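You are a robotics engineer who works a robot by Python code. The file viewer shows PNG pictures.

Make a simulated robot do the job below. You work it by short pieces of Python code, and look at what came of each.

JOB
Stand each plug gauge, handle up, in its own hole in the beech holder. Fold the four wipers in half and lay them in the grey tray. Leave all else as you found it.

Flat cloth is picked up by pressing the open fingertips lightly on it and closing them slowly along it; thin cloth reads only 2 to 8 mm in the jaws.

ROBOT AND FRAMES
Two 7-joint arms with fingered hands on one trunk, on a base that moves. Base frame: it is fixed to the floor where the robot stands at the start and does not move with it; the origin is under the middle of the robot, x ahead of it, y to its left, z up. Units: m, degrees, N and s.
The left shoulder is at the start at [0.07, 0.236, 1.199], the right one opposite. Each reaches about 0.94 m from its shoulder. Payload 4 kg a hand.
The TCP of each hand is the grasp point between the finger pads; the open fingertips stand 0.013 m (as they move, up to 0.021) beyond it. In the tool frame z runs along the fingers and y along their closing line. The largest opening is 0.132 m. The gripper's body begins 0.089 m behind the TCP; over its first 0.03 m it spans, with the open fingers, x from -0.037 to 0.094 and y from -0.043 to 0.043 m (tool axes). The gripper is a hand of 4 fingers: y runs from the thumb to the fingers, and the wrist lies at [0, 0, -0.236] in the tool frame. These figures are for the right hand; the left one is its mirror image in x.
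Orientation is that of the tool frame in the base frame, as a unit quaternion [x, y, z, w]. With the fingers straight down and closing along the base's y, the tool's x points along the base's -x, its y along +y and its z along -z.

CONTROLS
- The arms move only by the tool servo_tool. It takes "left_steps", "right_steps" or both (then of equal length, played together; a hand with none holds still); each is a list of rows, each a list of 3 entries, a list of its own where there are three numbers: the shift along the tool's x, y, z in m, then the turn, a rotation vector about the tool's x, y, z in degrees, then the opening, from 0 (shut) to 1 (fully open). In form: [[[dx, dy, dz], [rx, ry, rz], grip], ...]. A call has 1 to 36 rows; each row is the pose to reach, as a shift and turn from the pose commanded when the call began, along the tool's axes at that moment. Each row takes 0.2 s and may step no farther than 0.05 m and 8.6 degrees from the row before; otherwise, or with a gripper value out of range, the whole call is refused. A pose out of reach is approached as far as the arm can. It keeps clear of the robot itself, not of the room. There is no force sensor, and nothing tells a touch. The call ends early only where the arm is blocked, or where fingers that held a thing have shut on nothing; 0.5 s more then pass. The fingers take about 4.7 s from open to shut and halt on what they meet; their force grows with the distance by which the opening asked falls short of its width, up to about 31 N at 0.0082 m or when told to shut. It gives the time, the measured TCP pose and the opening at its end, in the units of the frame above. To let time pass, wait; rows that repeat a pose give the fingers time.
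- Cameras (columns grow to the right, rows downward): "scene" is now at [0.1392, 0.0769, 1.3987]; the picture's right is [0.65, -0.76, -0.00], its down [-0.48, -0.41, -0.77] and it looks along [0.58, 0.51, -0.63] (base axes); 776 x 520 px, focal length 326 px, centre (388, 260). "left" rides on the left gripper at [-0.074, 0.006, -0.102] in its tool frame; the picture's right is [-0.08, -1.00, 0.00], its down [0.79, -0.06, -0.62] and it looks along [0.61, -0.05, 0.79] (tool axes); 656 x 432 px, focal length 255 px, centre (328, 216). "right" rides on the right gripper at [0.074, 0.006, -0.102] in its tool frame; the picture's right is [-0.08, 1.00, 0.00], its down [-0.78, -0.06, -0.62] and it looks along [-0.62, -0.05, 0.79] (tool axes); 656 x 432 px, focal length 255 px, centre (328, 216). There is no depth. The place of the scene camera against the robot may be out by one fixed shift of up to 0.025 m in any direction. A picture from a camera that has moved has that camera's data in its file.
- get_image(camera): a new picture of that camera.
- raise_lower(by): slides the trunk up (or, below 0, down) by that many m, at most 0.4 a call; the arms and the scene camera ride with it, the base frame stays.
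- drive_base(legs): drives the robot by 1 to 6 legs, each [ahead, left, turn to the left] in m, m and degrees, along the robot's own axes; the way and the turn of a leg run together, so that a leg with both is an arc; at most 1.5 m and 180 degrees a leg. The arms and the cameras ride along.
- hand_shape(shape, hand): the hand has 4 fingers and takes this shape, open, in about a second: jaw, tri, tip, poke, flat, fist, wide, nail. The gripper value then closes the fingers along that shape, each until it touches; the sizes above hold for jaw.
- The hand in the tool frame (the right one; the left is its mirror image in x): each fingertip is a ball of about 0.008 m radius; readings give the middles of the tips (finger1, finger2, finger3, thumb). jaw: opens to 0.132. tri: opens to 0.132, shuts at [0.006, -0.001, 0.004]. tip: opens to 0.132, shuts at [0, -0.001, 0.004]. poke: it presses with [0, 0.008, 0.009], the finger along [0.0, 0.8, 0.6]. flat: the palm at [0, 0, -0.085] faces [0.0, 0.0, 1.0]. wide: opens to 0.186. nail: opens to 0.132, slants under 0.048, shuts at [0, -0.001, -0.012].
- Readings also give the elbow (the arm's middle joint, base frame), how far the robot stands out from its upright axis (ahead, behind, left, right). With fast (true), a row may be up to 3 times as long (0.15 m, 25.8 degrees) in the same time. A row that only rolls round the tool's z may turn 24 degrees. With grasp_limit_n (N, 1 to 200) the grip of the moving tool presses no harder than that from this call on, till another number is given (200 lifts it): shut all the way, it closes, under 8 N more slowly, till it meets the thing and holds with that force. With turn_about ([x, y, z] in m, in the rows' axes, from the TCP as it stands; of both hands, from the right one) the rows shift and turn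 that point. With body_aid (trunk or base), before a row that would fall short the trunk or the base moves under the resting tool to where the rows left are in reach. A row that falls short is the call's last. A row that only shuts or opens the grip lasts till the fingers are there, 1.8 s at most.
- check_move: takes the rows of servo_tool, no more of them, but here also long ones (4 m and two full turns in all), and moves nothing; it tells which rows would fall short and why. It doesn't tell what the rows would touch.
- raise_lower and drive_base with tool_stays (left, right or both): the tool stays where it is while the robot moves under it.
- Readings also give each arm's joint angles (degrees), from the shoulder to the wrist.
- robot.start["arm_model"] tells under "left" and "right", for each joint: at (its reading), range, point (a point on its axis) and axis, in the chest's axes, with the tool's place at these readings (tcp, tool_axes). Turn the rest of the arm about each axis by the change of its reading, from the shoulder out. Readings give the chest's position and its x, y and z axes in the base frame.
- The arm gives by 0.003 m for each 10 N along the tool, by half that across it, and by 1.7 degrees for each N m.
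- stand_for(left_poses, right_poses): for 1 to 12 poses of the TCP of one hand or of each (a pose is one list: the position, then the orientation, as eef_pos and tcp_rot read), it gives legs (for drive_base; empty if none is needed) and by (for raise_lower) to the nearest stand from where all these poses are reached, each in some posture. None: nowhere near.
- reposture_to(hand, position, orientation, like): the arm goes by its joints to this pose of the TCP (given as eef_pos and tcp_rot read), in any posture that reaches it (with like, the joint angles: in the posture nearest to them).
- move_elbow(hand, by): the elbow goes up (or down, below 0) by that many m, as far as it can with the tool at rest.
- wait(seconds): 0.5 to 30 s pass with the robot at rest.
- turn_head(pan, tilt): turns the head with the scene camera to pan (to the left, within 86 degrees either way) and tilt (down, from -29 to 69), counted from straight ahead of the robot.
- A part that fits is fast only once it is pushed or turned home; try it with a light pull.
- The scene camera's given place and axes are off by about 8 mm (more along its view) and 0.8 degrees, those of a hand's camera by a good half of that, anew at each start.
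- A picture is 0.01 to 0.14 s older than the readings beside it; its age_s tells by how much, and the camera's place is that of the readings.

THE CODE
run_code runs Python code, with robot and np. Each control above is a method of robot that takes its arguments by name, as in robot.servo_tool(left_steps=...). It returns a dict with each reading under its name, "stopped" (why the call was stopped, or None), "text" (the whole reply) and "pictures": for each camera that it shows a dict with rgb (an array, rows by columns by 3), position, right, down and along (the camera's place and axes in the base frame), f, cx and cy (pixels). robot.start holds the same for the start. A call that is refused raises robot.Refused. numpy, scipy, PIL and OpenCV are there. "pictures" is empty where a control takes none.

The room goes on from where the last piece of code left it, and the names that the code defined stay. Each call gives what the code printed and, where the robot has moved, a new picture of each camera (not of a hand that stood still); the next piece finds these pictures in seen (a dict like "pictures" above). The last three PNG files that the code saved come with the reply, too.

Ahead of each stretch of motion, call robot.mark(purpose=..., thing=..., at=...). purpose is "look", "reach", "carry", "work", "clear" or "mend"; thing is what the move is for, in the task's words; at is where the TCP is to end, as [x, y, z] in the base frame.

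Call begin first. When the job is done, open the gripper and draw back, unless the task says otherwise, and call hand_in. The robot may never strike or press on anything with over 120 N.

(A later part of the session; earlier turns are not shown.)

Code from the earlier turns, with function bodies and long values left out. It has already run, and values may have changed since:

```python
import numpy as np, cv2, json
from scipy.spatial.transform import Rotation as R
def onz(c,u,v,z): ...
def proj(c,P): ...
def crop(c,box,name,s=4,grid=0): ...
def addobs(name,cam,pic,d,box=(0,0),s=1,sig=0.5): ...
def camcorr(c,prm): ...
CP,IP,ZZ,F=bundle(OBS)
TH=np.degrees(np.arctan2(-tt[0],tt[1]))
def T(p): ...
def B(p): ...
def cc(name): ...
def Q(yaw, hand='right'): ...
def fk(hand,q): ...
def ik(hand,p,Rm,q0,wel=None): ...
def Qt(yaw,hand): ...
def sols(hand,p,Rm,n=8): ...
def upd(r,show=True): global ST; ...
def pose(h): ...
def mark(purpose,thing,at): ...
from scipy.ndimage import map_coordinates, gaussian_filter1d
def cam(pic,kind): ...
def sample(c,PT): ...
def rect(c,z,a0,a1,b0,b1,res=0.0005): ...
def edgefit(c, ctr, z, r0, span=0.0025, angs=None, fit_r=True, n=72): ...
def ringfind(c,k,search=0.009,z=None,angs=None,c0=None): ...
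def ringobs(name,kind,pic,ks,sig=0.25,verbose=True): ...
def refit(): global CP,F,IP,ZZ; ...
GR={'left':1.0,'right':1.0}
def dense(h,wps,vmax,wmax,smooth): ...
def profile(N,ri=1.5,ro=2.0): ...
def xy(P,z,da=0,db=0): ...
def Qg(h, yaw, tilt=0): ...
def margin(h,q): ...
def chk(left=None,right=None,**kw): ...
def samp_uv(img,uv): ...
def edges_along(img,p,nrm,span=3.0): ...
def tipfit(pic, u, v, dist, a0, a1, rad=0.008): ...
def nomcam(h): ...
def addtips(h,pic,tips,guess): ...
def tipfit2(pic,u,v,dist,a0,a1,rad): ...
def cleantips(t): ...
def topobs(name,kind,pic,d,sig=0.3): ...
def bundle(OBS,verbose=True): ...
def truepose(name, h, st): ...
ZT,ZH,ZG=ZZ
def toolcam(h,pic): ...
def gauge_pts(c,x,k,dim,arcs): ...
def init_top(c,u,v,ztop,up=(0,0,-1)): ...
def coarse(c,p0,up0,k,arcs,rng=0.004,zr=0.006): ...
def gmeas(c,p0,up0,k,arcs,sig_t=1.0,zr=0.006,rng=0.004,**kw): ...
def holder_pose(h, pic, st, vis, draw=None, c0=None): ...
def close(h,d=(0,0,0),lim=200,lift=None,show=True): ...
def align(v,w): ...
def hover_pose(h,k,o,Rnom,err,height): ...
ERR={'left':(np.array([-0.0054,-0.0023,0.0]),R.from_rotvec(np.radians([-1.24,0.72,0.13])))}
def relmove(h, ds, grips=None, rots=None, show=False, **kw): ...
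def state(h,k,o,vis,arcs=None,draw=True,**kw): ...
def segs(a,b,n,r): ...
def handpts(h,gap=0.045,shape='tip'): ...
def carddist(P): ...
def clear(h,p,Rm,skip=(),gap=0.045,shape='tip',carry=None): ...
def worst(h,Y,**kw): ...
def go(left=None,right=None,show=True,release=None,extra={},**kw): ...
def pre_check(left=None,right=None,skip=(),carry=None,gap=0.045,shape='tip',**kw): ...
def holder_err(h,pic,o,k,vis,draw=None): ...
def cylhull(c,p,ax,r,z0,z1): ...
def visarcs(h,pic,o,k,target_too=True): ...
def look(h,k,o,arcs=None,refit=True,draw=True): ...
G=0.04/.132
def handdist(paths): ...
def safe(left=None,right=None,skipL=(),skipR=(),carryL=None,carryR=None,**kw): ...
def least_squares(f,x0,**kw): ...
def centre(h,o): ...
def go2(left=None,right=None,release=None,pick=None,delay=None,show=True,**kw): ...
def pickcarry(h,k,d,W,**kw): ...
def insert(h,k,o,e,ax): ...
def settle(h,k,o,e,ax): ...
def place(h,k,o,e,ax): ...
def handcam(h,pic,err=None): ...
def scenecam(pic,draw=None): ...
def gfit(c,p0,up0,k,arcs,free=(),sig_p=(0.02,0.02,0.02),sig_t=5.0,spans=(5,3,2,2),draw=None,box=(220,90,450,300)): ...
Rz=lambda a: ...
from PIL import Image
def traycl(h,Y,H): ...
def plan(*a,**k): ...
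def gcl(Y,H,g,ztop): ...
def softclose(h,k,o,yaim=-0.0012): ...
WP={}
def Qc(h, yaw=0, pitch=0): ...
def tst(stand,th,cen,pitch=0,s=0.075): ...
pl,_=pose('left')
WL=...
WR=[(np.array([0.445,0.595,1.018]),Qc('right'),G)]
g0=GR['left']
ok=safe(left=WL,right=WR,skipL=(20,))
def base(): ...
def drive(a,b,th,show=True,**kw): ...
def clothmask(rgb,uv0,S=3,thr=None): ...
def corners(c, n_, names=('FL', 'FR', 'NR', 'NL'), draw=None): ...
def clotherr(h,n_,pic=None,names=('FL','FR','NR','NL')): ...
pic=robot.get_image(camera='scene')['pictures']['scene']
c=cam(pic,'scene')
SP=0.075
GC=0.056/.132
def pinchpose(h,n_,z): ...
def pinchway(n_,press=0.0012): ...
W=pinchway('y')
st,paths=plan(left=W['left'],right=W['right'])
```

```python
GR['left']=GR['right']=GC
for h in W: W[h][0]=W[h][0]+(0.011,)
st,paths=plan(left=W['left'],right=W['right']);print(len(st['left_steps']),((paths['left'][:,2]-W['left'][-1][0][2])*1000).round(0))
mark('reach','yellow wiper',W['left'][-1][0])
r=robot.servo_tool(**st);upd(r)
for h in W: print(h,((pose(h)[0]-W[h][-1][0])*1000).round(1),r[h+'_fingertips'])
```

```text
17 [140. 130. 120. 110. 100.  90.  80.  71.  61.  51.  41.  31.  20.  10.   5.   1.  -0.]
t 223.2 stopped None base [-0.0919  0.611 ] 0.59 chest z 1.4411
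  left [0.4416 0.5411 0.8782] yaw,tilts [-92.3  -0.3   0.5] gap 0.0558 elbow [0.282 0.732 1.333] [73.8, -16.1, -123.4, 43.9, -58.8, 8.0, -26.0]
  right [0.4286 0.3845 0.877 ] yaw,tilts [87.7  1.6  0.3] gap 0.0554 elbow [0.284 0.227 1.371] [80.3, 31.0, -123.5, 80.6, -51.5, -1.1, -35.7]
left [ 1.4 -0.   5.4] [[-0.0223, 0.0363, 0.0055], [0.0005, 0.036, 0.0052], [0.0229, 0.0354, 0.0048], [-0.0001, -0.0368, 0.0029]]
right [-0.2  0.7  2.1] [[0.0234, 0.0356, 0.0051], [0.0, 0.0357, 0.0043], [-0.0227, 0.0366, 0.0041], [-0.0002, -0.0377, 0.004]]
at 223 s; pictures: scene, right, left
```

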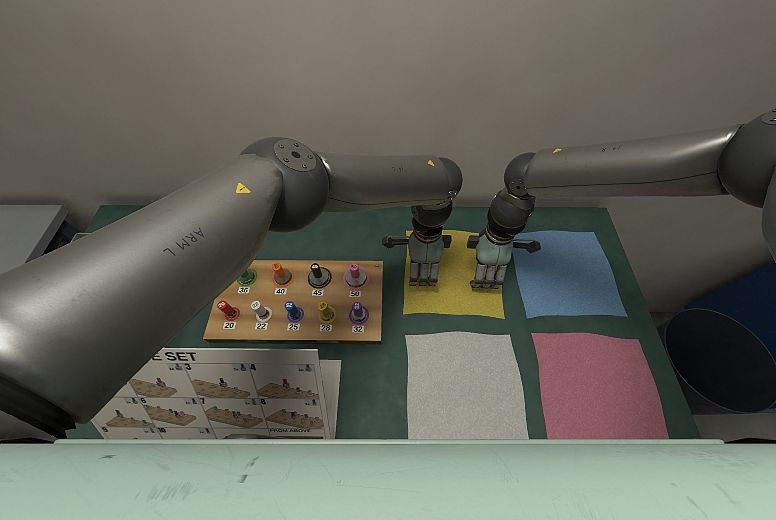

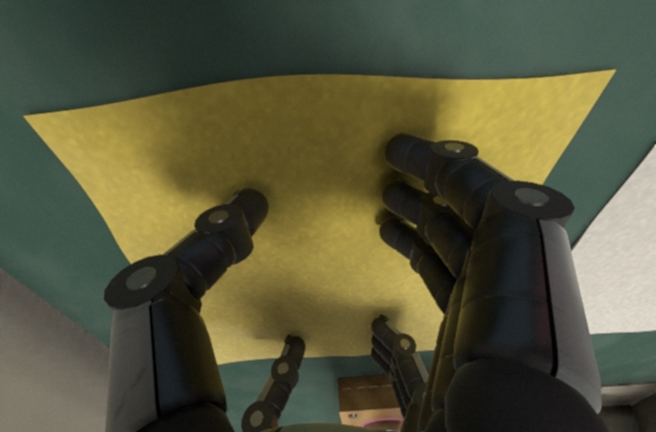

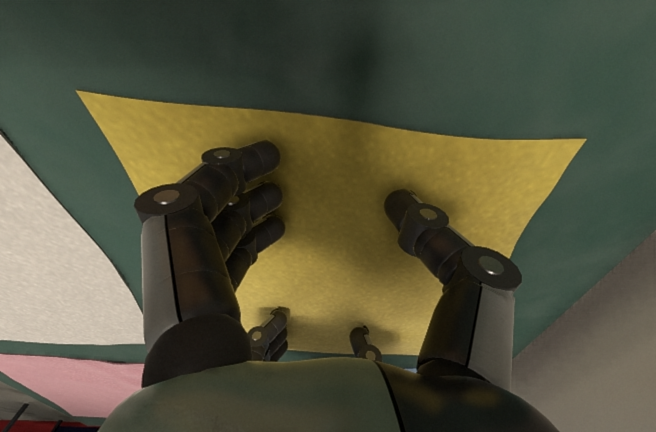

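```python
E0=dict(ERR)
clotherr('left','y',names=('FL','NL'));clotherr('right','y',names=('FR','NR'))
for h in ('left','right'):
    p,Rm=pose(h);pt=p+ERR[h][0];Rt=ERR[h][1]*Rm
    print(h,((pt+Rt.apply(ST[h+'_fingertips'])-[0,0,ZT])*1000).round(1).tolist())
print(WP['y'])
```

```text
left ['FL', 'NL'] true-told [-4.  -1.8 -2.2] [-0.7   1.55  0.2 ] res px [-0. -0.  0. -0.]
right ['FR', 'NR'] true-told [ 0.7  6.  -2.5] [-0.48 -0.45  0.16] res px [ 0.  0. -0. -0.]
left [[402.1, 562.9, 9.4], [401.5, 540.1, 9.7], [401.3, 517.7, 10.2], [474.3, 538.0, 10.5]]
right [[392.8, 368.4, 8.4], [393.6, 391.8, 9.1], [393.5, 414.5, 9.2], [467.0, 389.3, 7.9]]
(array([0.4329, 0.4625, 0.8619]), np.float64(-2.2850507750563196))
at 223 s; pictures: none, as the robot has not moved
```

```python
z=[0,0,0];dl=pose('left')[1].inv().apply([0,0,0.003]).tolist()
mark('work','yellow wiper',pose('left')[0])
r=robot.servo_tool(left_steps=[[dl,z,GC],[dl,z,0.0],[dl,z,0.0]],right_steps=[[z,z,GC],[z,z,0.0],[z,z,0.0]],grasp_limit_n=20);GR['left']=GR['right']=0.0;upd(r)
for h in ('left','right'): print(r[h+'_fingertips'])
pic=robot.get_image(camera='scene')['pictures']['scene'];crop(pic,(370,190,560,350),'a.png',5)
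```

```text
t 228.0 stopped stopped in row 3 (right hand): the held thing left the tool; the commanded pose is now the measured one base [-0.0919  0.611 ] 0.59 chest z 1.4406
  left [0.4408 0.54   0.8772] yaw,tilts [-92.5   0.1   0.3] gap 0.0094 elbow [0.283 0.734 1.333] [73.9, -15.9, -123.3, 44.3, -58.8, 8.2, -26.0]
  right [0.4306 0.3846 0.8779] yaw,tilts [87.7  1.7  0.4] gap 0.0 elbow [0.284 0.226 1.372] [80.5, 31.1, -123.4, 80.8, -51.7, -1.0, -35.7]
[[-0.0229, 0.0069, 0.0007], [-0.0004, 0.0061, 0.0044], [0.0231, -0.0079, 0.0007], [-0.0002, -0.0091, -0.0025]]
[[0.0233, -0.0004, 0.0051], [0.0011, 0.001, 0.0062], [-0.0228, -0.0002, 0.0048], [0.0004, -0.0135, 0.004]]
at 228 s; pictures: scene, right, left, a.png
```

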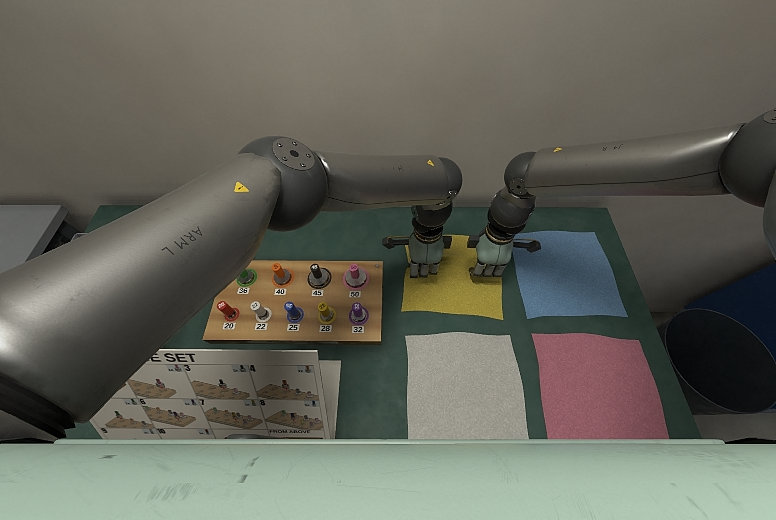

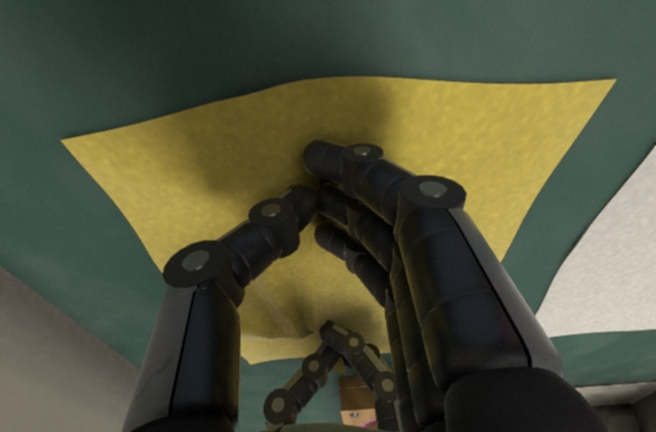

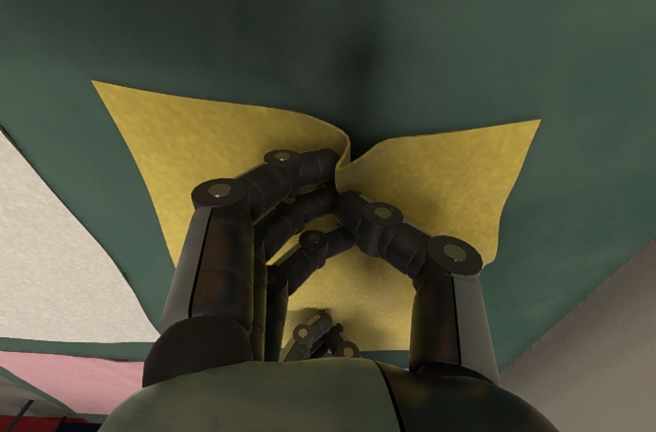

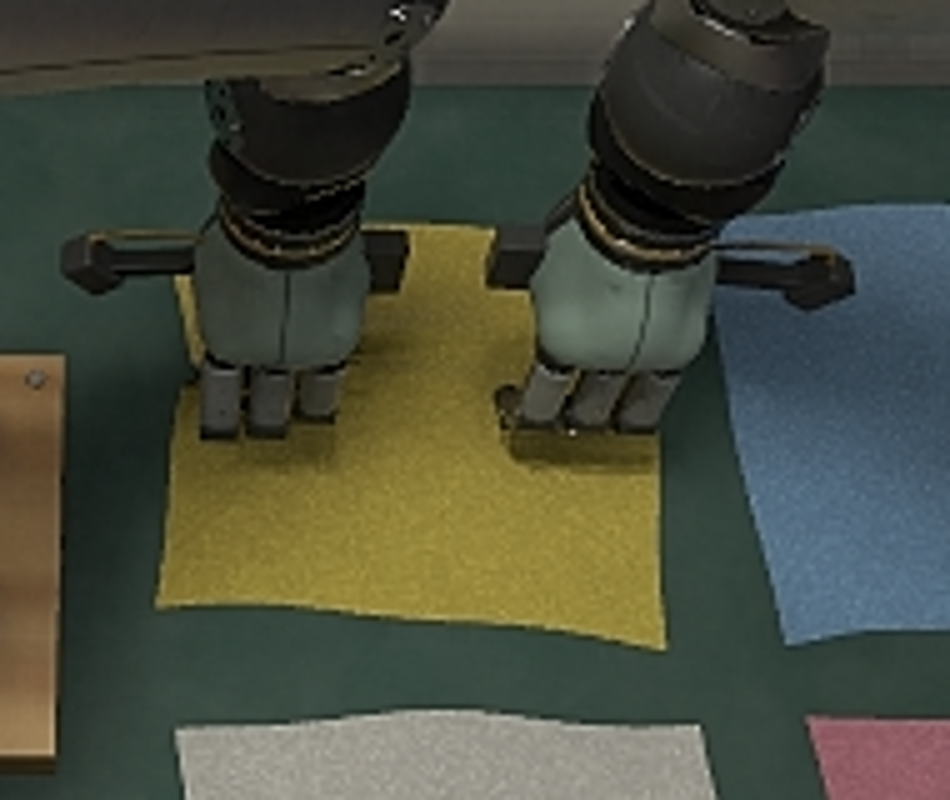

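```python
pl_=robot.get_image(camera='left')['pictures']['left'];pr_=robot.get_image(camera='right')['pictures']['right']
cL,cR=handcam('left',pl_),handcam('right',pr_)
for c_,nm,uv in ((cL,'NL',(91.5,80)),(cL,'FL',(541,119.5)),(cR,'FR',(61,139.5)),(cR,'NR',(617,79))):
    q=T(onz(c_,*uv,ZT+0.0005));print(nm,q.round(4),((q-T(F['y'+nm]))*1000).round(1))
crop(pl_,(200,90,480,260),'a.png',4);crop(pr_,(180,50,480,380),'b.png',3)
print(r['text'])
```

```text
NL [0.3259 0.5915 0.8623] [9.8 4.1 0.6]
FL [0.53   0.5838 0.8623] [-29.1   7.    0.3]
FR [0.5435 0.349  0.8623] [-5.9 11.3  0.4]
NR [0.3062 0.3522 0.8623] [-0.6  4.   0.6]
time: 228.0
left_eef_pos: [0.7882, 0.7149, 0.8772]
left_tcp_rot: [0.743, -0.67, -0.003, -0.001]
left_finger_gap: 0.0094
left_shape: jaw
left_fingertips: [[-0.0229, 0.0069, 0.0007], [-0.0004, 0.0061, 0.0044], [0.0231, -0.0079, 0.0007], [-0.0002, -0.0091, -0.0025]]
left_joint angles: [73.9, -15.9, -123.3, 44.3, -58.8, 8.2, -26.0]
left_elbow: [0.6039, 0.8841, 1.3332]
right_eef_pos: [0.8008, 0.5597, 0.8779]
right_tcp_rot: [0.744, -0.668, -0.012, 0.009]
right_finger_gap: 0.0
right_shape: jaw
right_fingertips: [[0.0233, -0.0004, 0.0051], [0.0011, 0.001, 0.0062], [-0.0228, -0.0002, 0.0048], [0.0004, -0.0135, 0.004]]
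right_joint angles: [80.5, 31.1, -123.4, 80.8, -51.7, -1.0, -35.7]
right_elbow: [0.6791, 0.381, 1.372]
left joints allow a turn about the tool's z of: [160.0, -270.0]
right joints allow a turn about the tool's z of: [230.0, -150.0]
trunk travel left (down, up): [-0.92, 0.02]
robot x, y, heading: [0.2508, 0.7072, 9.0]
stands out: [0.59, 0.29, 0.3, 0.48]
chest position: [0.2533, 0.7085, 1.4406]
chest axes: [[0.9874, 0.1581, -0.0039], [-0.1581, 0.9874, 0.0014], [0.0041, -0.0008, 1.0]]
head pan, tilt: [0.0, 59.9]
stopped in row 3 (right hand): the held thing left the tool; the commanded pose is now the measured one
at 228 s; pictures: a.png, b.png
```

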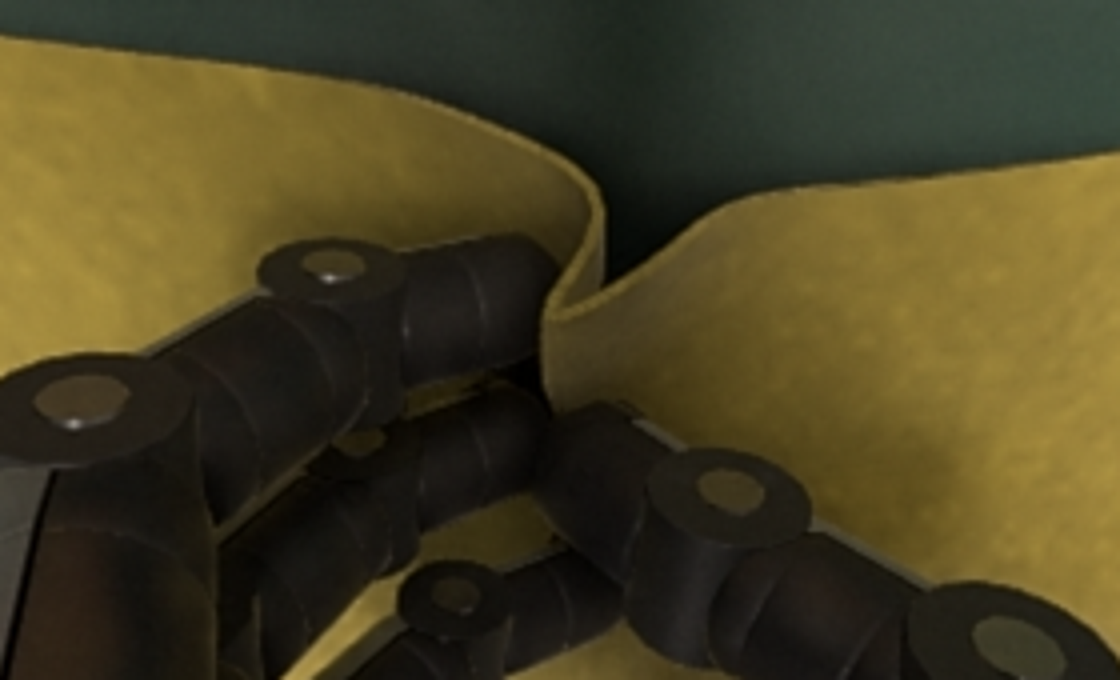

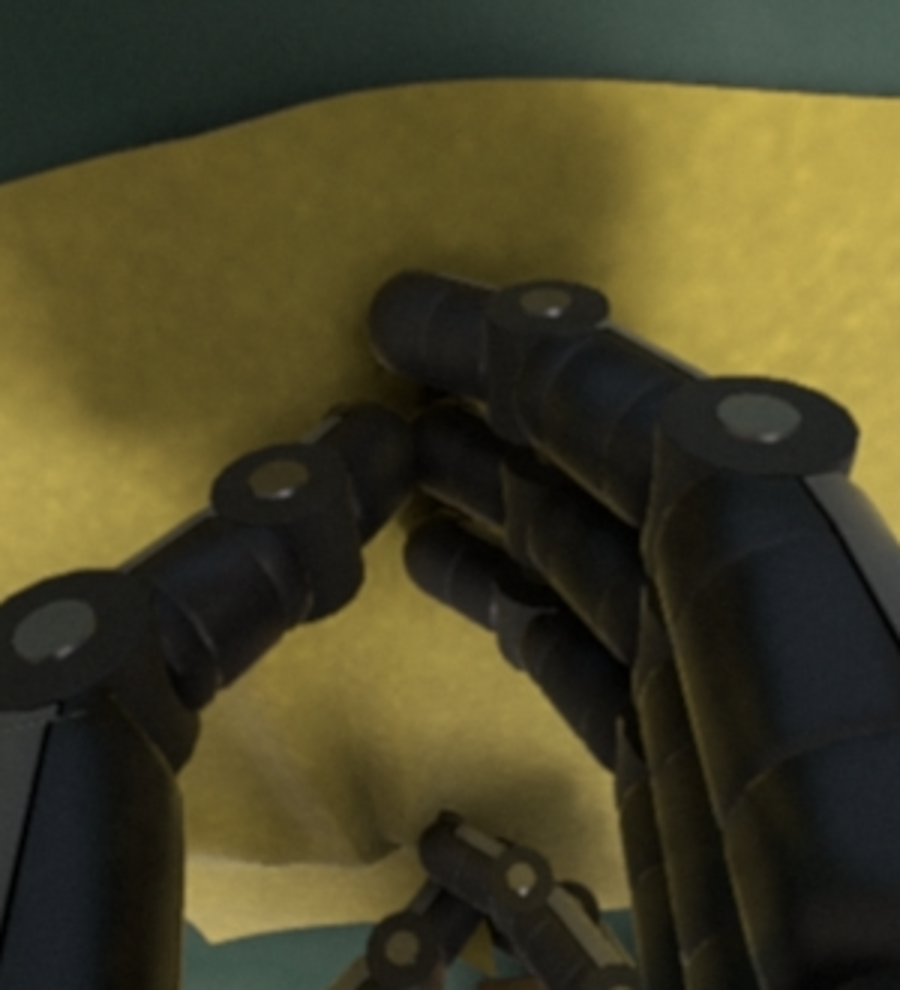

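```python
GW=0.092/.132
mark('mend','yellow wiper',pose('left')[0])
r=robot.servo_tool(left_steps=[[z,z,GW]]*2,right_steps=[[z,z,GW]]*2);GR['left']=GR['right']=GW;upd(r)
def tipsT(h):
    p,Rm=pose(h);return p+Rm.apply(ST[h+'_fingertips'])
for h in ('left','right'): print(r[h+'_fingertips'],(tipsT(h)[:,2]*1000).round(1))
```

```text
t 231.0 stopped None base [-0.0919  0.611 ] 0.59 chest z 1.4407
  left [0.4402 0.5405 0.8784] yaw,tilts [-92.3   0.2   0.4] gap 0.0574 elbow [0.283 0.733 1.334] [74.0, -15.9, -123.3, 44.3, -59.0, 8.3, -25.9]
  right [0.4294 0.385  0.8768] yaw,tilts [87.7  1.8  0.3] gap 0.0936 elbow [0.284 0.227 1.372] [80.3, 31.0, -123.4, 80.8, -51.6, -1.0, -35.7]
[[-0.0232, 0.0416, 0.0051], [0.0, 0.04, 0.0047], [0.0229, 0.0386, 0.0052], [0.0001, -0.0336, 0.003]] [873.6 873.9 873.2 875.3]
[[0.0232, 0.053, 0.0046], [-0.0008, 0.0545, 0.005], [-0.0233, 0.0543, 0.0051], [-0.0003, -0.0602, 0.003]] [873.7 873.5 873.5 871.9]
at 231 s; pictures: scene, right, left
```

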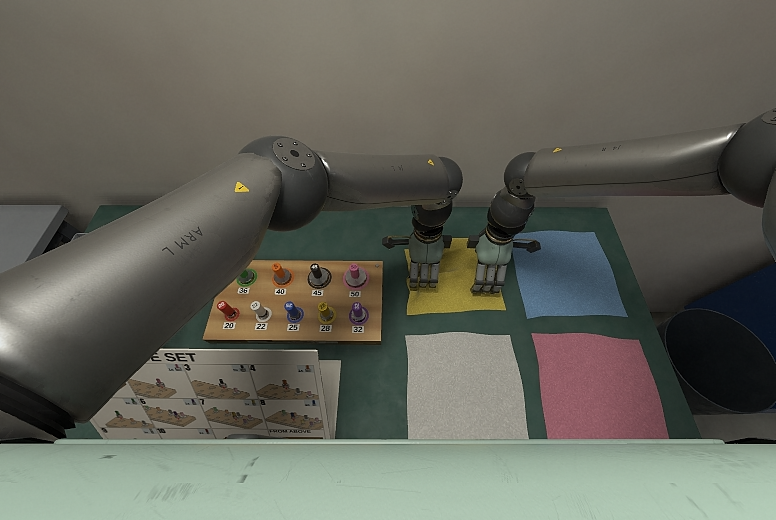

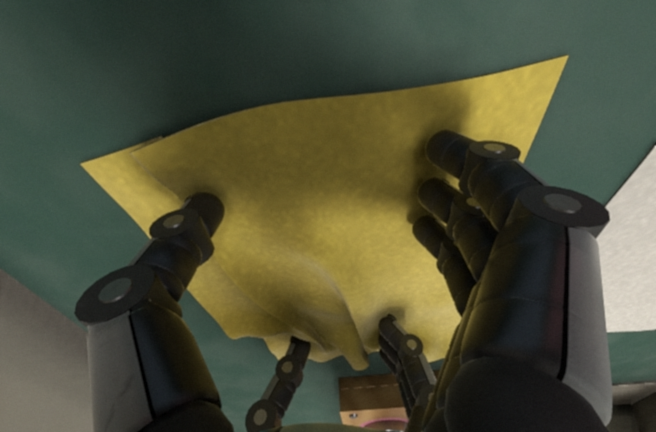

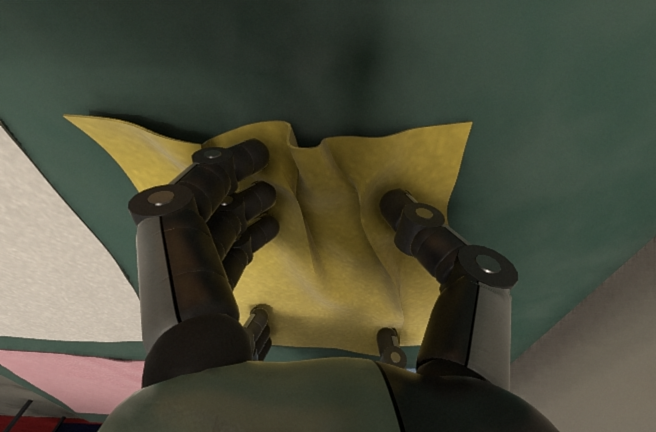

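```python
def views(a0,a1,b0,b1,name='a.png',res=0.0006,z=None):
    ims=[];out={}
    for kd in ('scene','left','right'):
        r_=robot.get_image(camera=kd);pic=r_['pictures'][kd];out[kd]=pic
        c_=cam(pic,'scene') if kd=='scene' else handcam(kd,pic)
        im=np.ascontiguousarray(rect(c_,ZT+0.001 if z is None else z,a0,a1,b0,b1,res));im=np.clip(im*1.3,0,255).astype(np.uint8)
        for a in np.arange(np.ceil(a0/0.05)*0.05,a1,0.05):
            y=int((a1-a)/res);cv2.line(im,(0,y),(12,y),(255,255,255),1);cv2.putText(im,'%.2f'%a,(14,y+4),0,0.4,(255,255,255),1)
        for b in np.arange(np.ceil(b0/0.05)*0.05,b1,0.05):
            x=int((b1-b)/res);cv2.line(im,(x,0),(x,12),(255,255,255),1);cv2.putText(im,'%.2f'%b,(x-14,24),0,0.4,(255,255,255),1)
        ims.append(im)
    Image.fromarray(np.hstack(ims)).save(name);return out
V=views(0.27,0.60,0.31,0.63)
print({k:v for k,v in robot.get_image(camera='left').items() if k not in('pictures',)})
crop(V['left'],(40,80,500,370),'b.png',3);crop(V['right'],(60,40,590,390),'c.png',2.5)
```

```text
{'stopped': None, 'text': 'taken', 'taken': ''}
at 231 s; pictures: a.png, b.png, c.png
```

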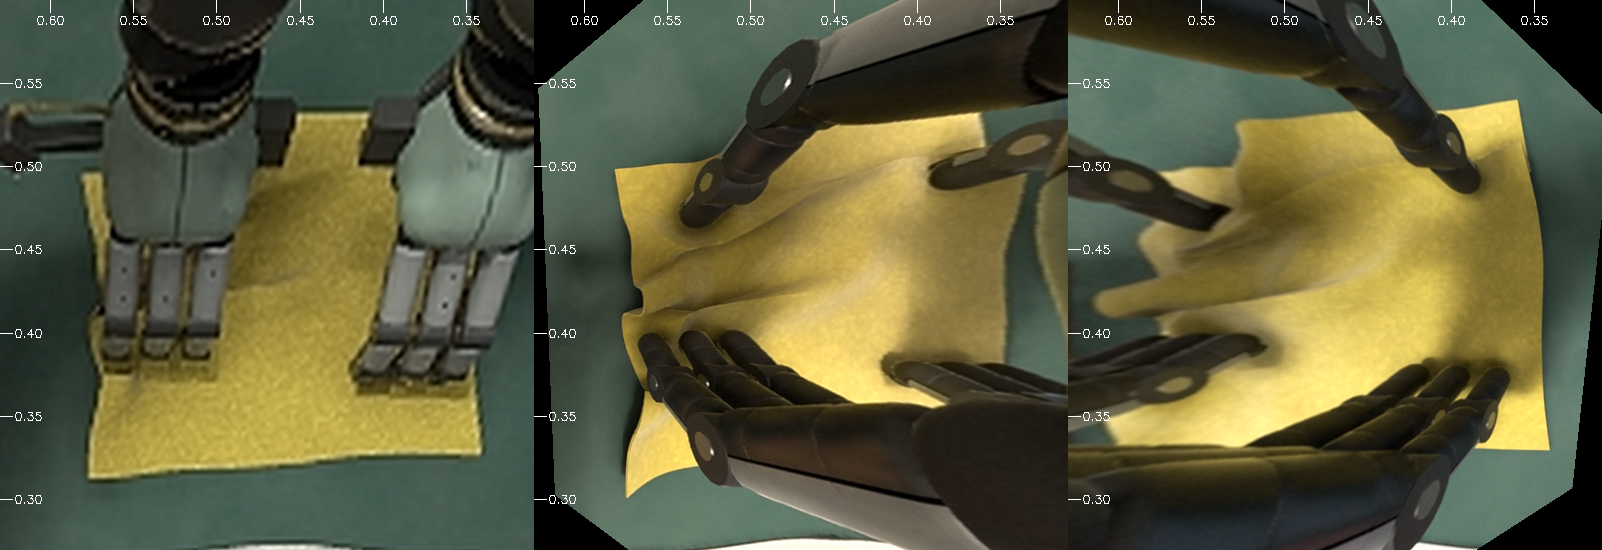

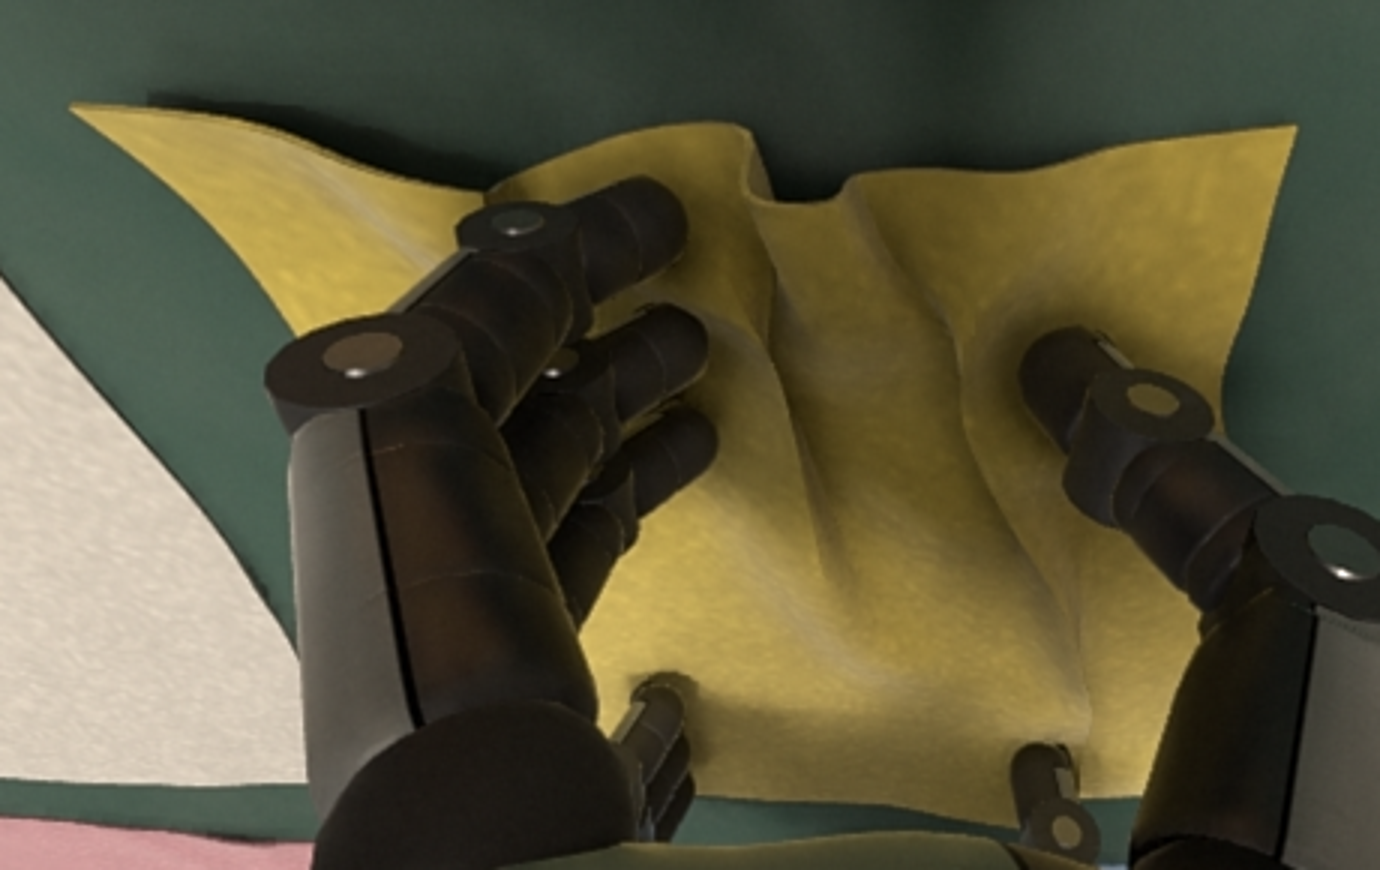

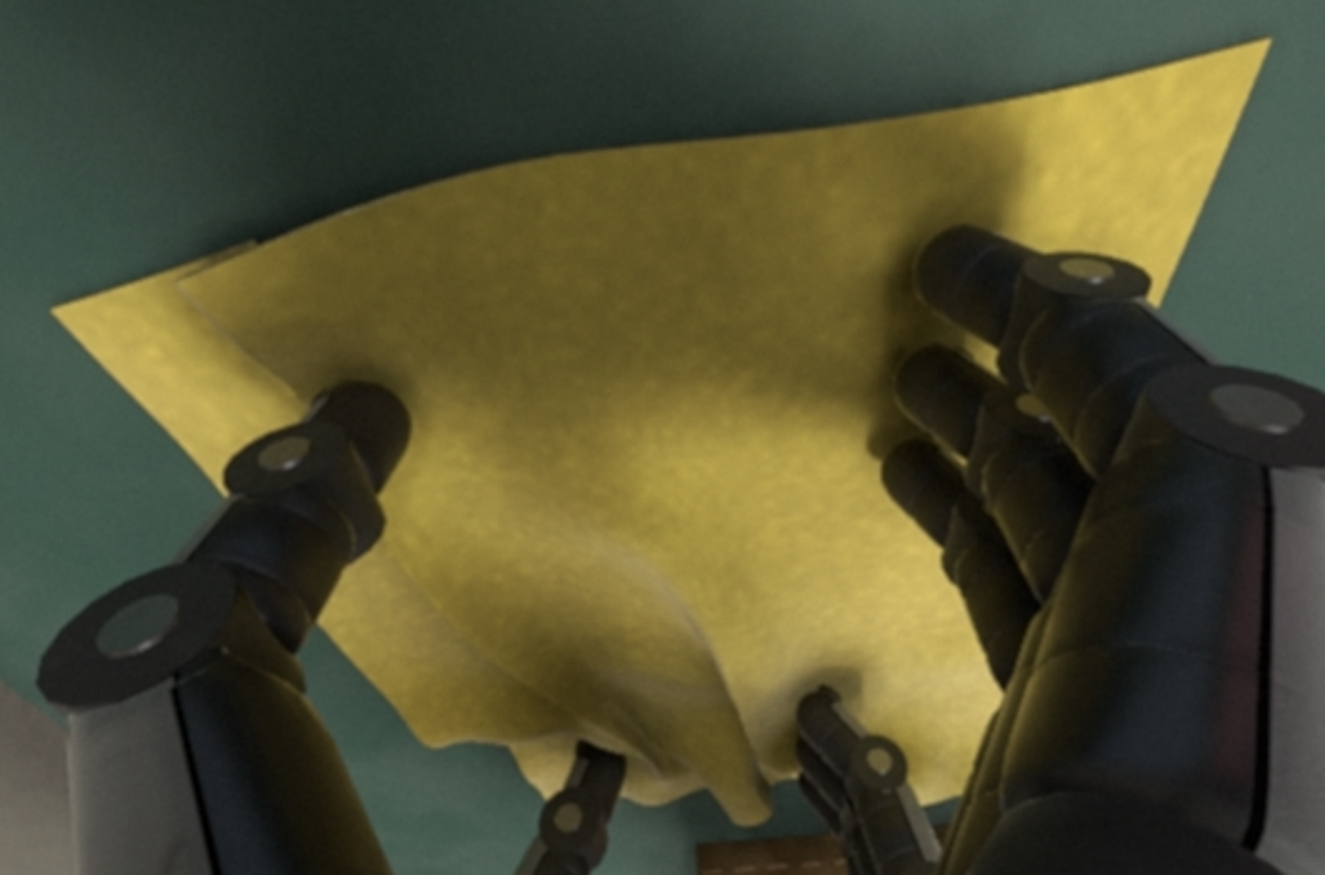

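```python
V1=V;E1=dict(ERR);ST1=ST
pl,Rl=pose('left');pr,Rr=pose('right')
G5=0.048/.132
WL=[(pl+[0,0,0.012],None,0.058/.132,0.008),(pl+[-0.012,-0.003,0.034],None,G5,0.01)]
WR=[(pr+[0,0,0.012],None,GW,0.008),(pr+[0.018,0,0.034],None,G5,0.01)]
GR['left']=0.058/.132
mark('mend','yellow wiper',WL[-1][0])
go(left=WL,right=WR)
V=views(0.27,0.60,0.31,0.63)
crop(V['left'],(60,40,560,370),'b.png',2.6);crop(V['right'],(60,40,590,390),'c.png',2.5)
```

```text
t 234.1 stopped None base [-0.0919  0.611 ] 0.59 chest z 1.4407
  left [0.428  0.5384 0.9109] yaw,tilts [-92.4   0.1   0.2] gap 0.0488 elbow [0.297 0.755 1.358] [78.3, -11.9, -119.0, 55.7, -61.8, 4.5, -21.3]
  right [0.4473 0.3845 0.9099] yaw,tilts [87.7  1.9  0.5] gap 0.0483 elbow [0.287 0.224 1.391] [83.8, 31.4, -122.1, 81.2, -55.1, 1.4, -35.9]
at 234 s; pictures: scene, right, left, a.png, b.png, c.png
```

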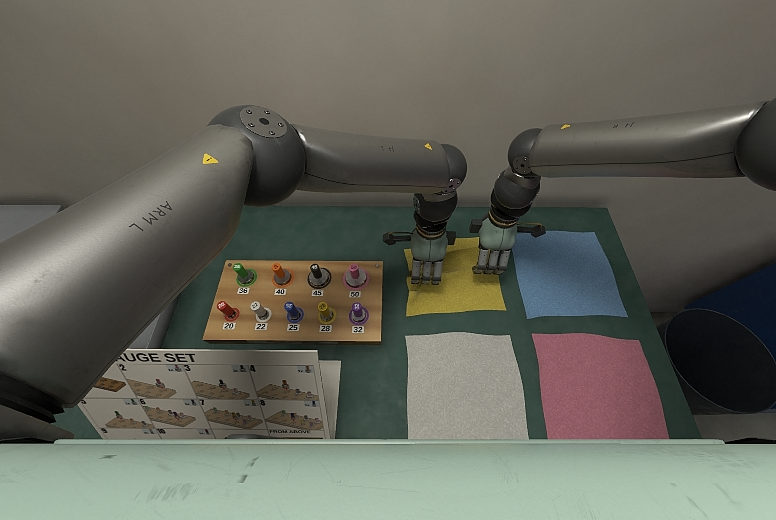

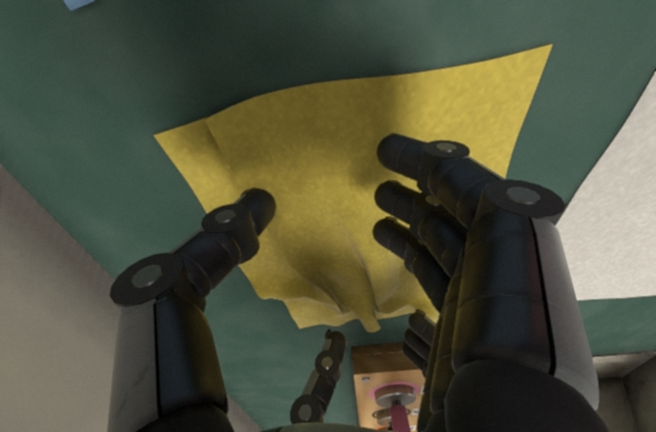

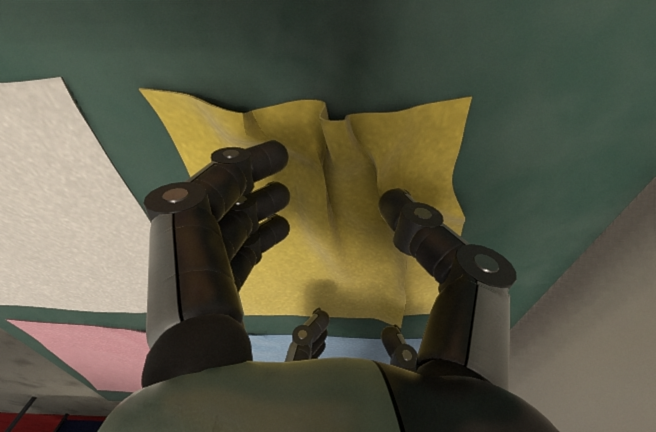

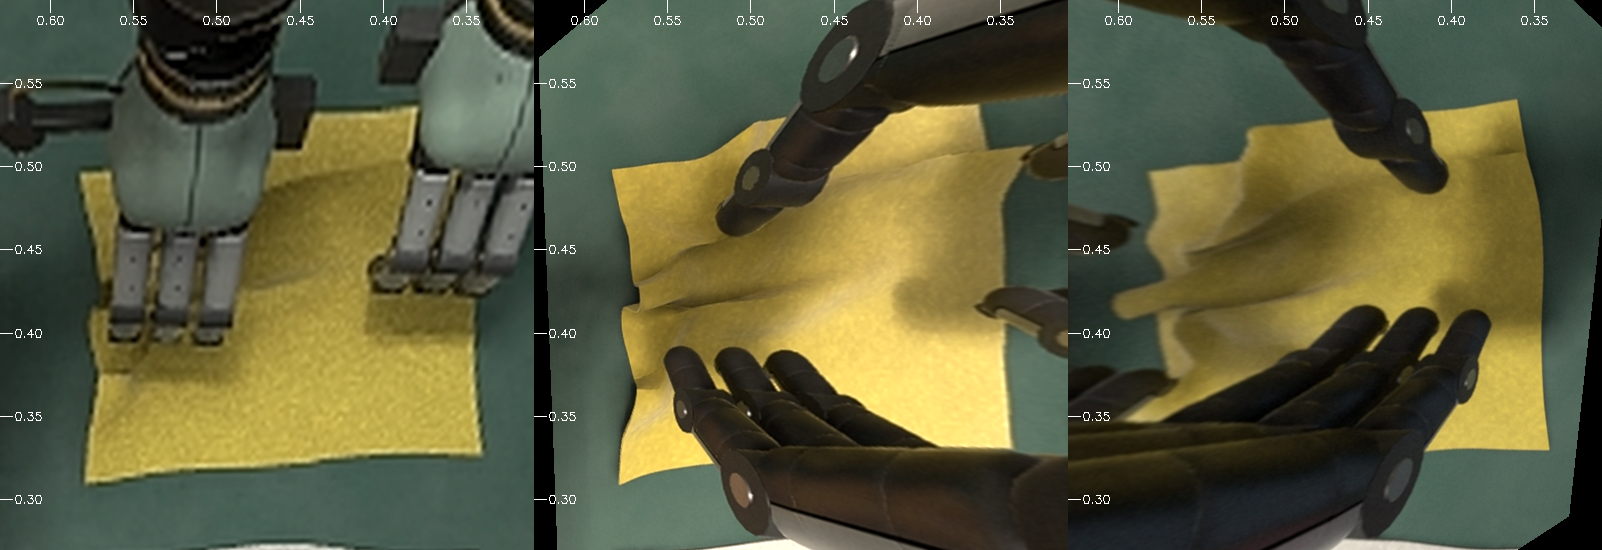

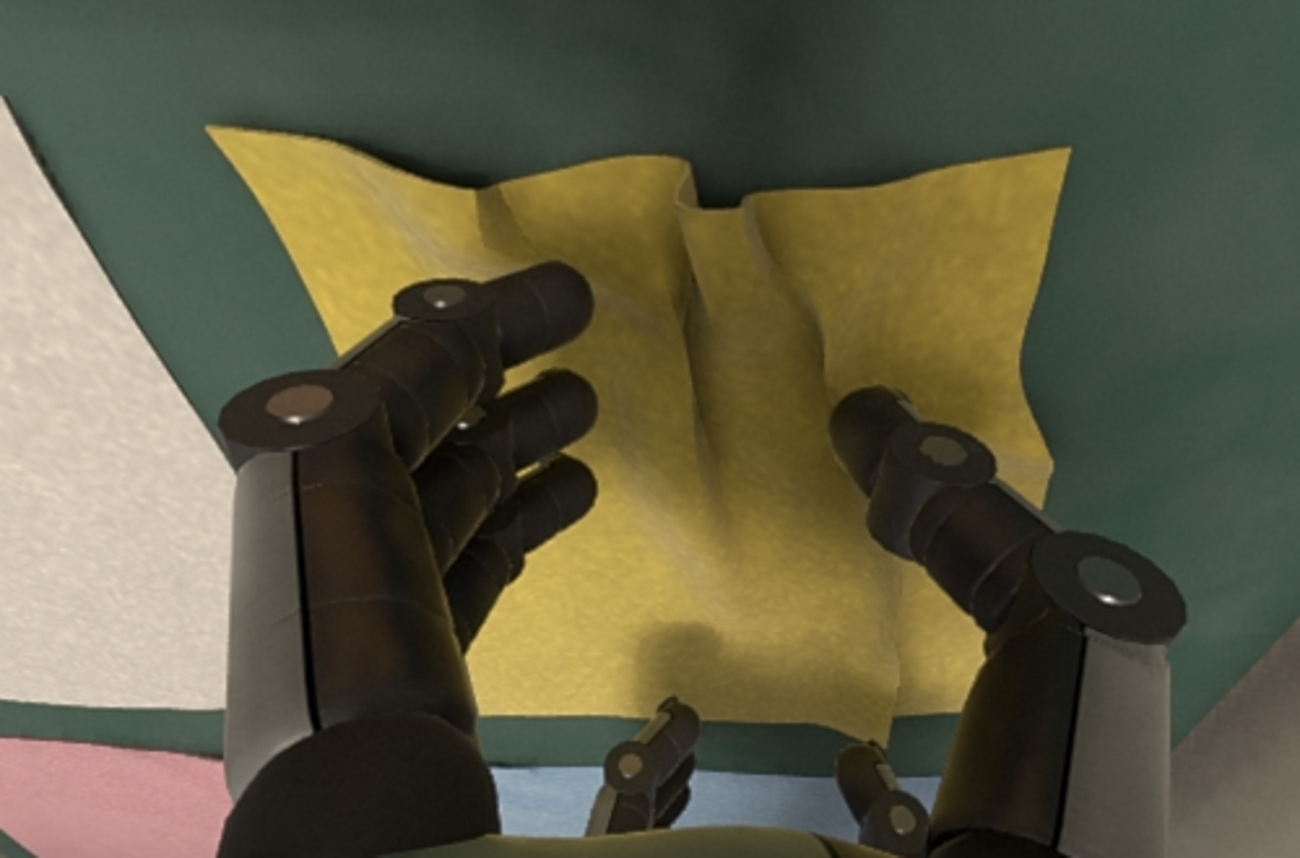

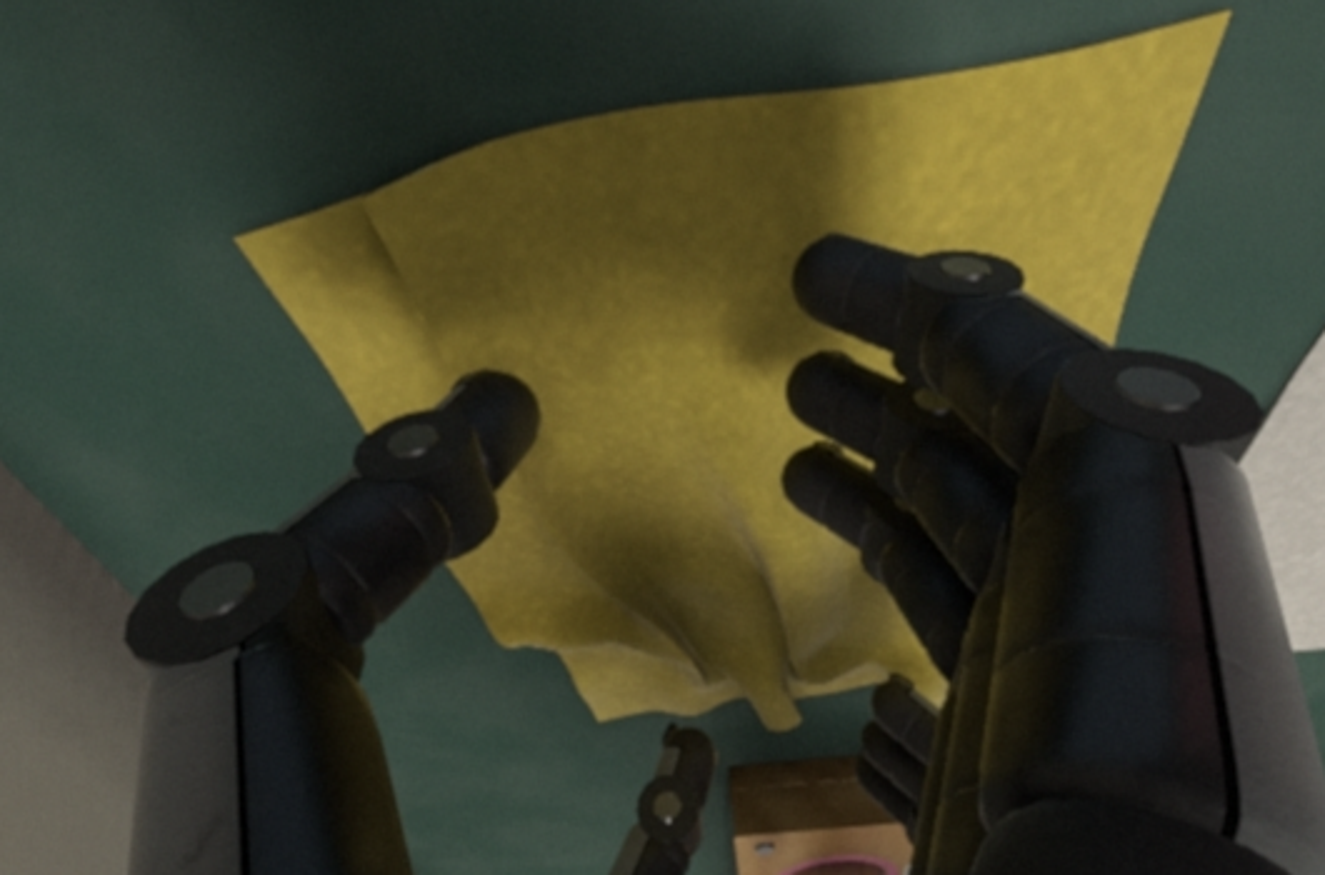

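```python
cL,cR=handcam('left',V['left']),handcam('right',V['right']);cS=cam(V['scene'],'scene')
crop(V['left'],(130,75,300,150),'a.png',8,grid=10);crop(V['left'],(290,75,480,150),'b.png',7,grid=10);crop(V['right'],(280,280,450,345),'c.png',8,grid=10)
```

```text
at 234 s; pictures: a.png, b.png, c.png
```

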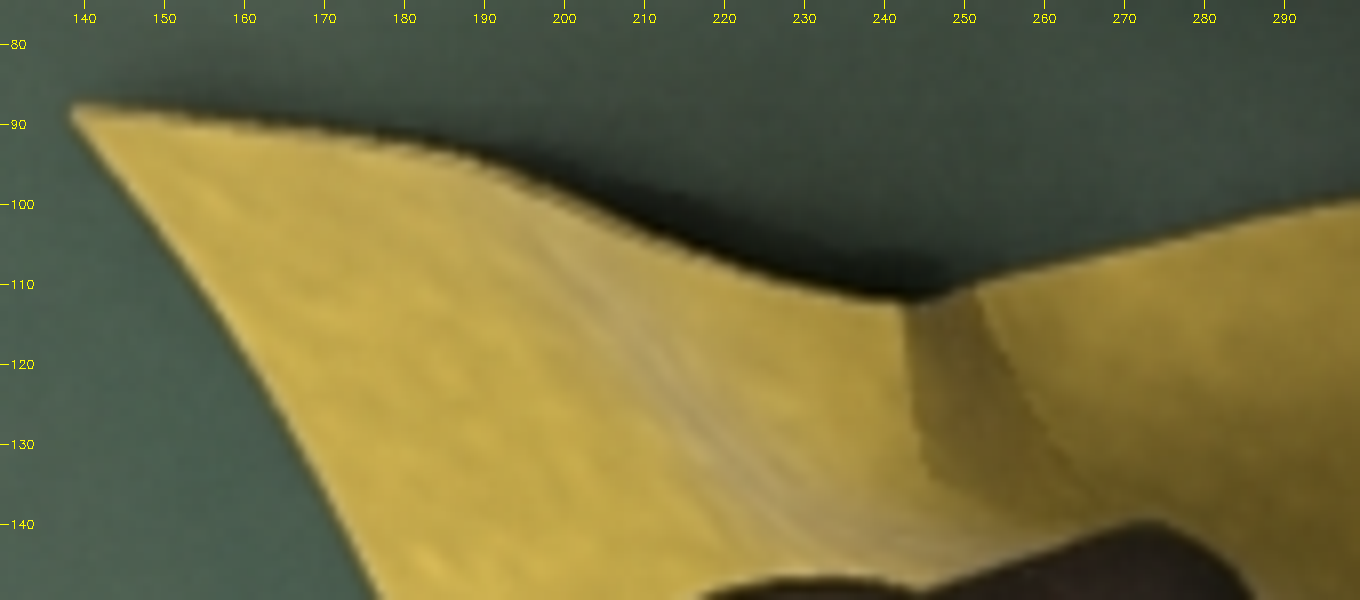

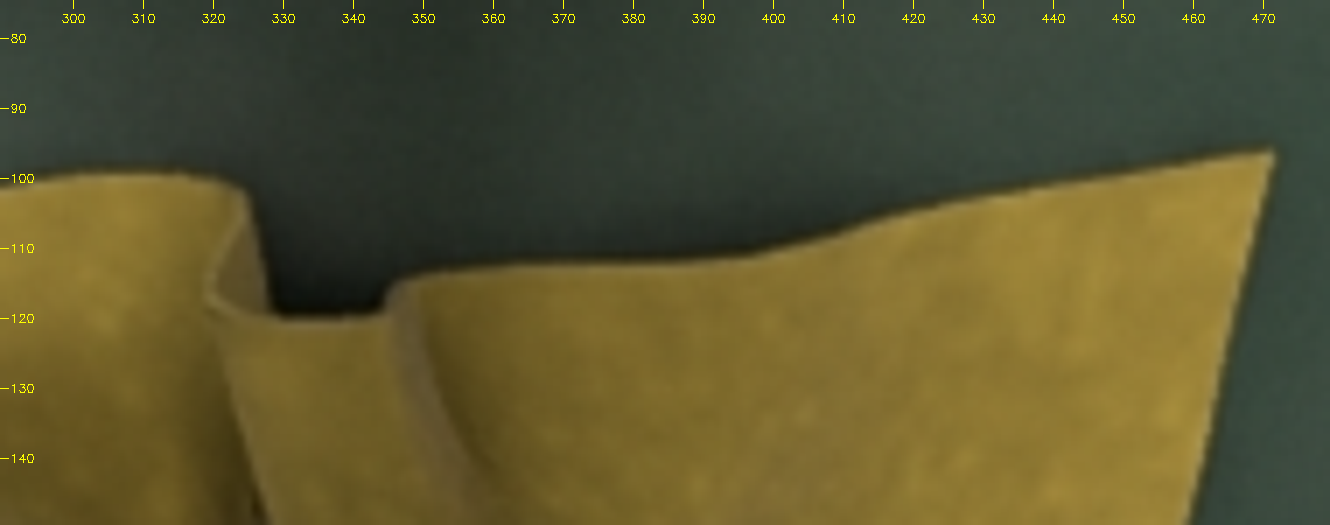

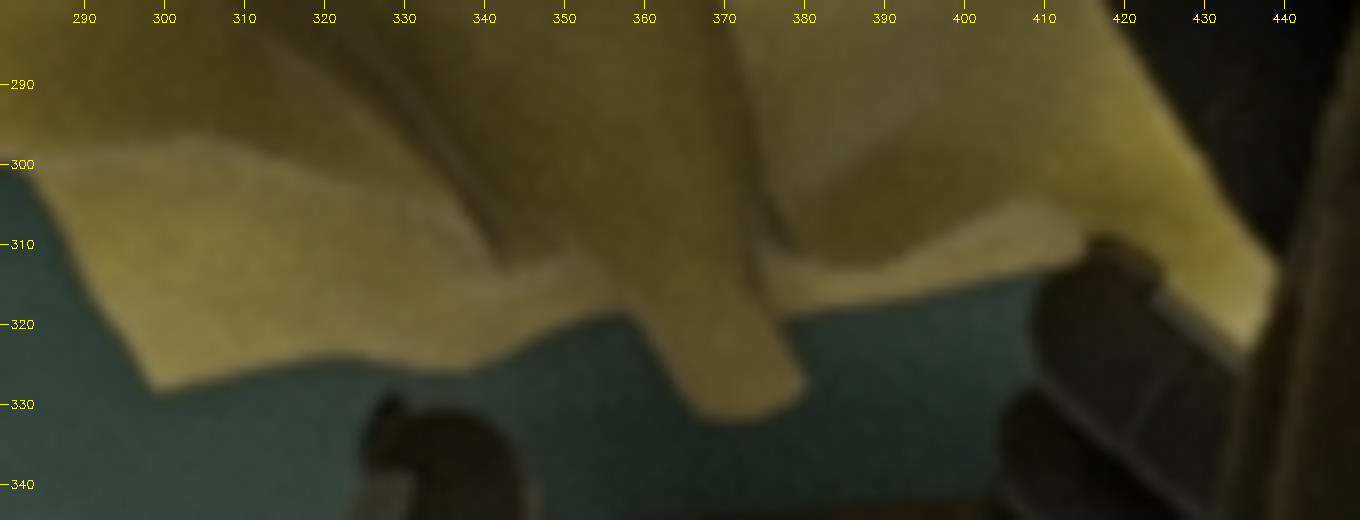

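```python
def tippose(h,a,b,yaw,zc,gap,thumb_up=0.0,dzt=0.0014):
    # middle between the tips over (a,b) (true); finger tip centres at told height zc; thumb level (+thumb_up)
    span=gap+0.017;pitch=np.degrees((thumb_up-dzt)/span)
    Rt=Qc(h,yaw,pitch)
    mid=Rt.apply([0,-0.0007,0.0043]);fz=Rt.apply([0,span/2,0.005])[2]
    p=np.array([a-mid[0]-ERR[h][0][0],b-mid[1]-ERR[h][0][1],zc-fz])
    return p,ERR[h][1].inv()*Rt
def tipz(h):
    p,Rm=pose(h);return ((p+(ERR[h][1]*Rm).apply(ST[h+'_fingertips']))[:,2]*1000).round(1)
ZC={'left':0.8740,'right':0.8722}
pL,RL=tippose('left',0.422,0.540,8,ZC['left']-0.0004,0.054,0.003)
pR,RR_=tippose('right',0.4515,0.386,3,ZC['right']-0.0004,0.048)
WL=[(pL+[0,0,0.018],RL,0.054/.132,0.01),(pL+[0,0,0.004],RL,None,0.007),(pL,RL,None,0.002)]
WR=[(pR+[0,0,0.018],RR_,G5,0.01),(pR+[0,0,0.004],RR_,None,0.007),(pR,RR_,None,0.002)]
mark('mend','yellow wiper',pL)
go(left=WL,right=WR)
for h,p_ in (('left',pL),('right',pR)): print(h,((pose(h)[0]-p_)*1000).round(1),tipz(h),ST[h+'_fingertips'])
V2=views(0.27,0.60,0.31,0.63)
```

```text
t 235.9 stopped None base [-0.0919  0.611 ] 0.59 chest z 1.4407
  left [0.4251 0.5422 0.8798] yaw,tilts [-82.   -2.6   0.8] gap 0.0542 elbow [0.291 0.757 1.334] [73.9, -11.6, -118.5, 54.3, -60.3, -1.9, -12.5]
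  right [0.4507 0.3805 0.8766] yaw,tilts [92.7  1.8  0.4] gap 0.0483 elbow [0.289 0.237 1.371] [80.5, 29.1, -123.9, 75.7, -51.4, 2.2, -42.7]
left [-0.1  0.5  0.4] [874.7 873.2 873.8 877.6] [[-0.023, 0.035, 0.0044], [0.0006, 0.0343, 0.006], [0.0231, 0.0356, 0.0054], [-0.0001, -0.0364, 0.0029]]
right [0.5 0.6 0.5] [872.2 872.5 871.9 873. ] [[0.0234, 0.0309, 0.0051], [0.0003, 0.0325, 0.0048], [-0.0228, 0.0322, 0.0054], [0.0004, -0.033, 0.0028]]
at 236 s; pictures: scene, right, left, a.png
```

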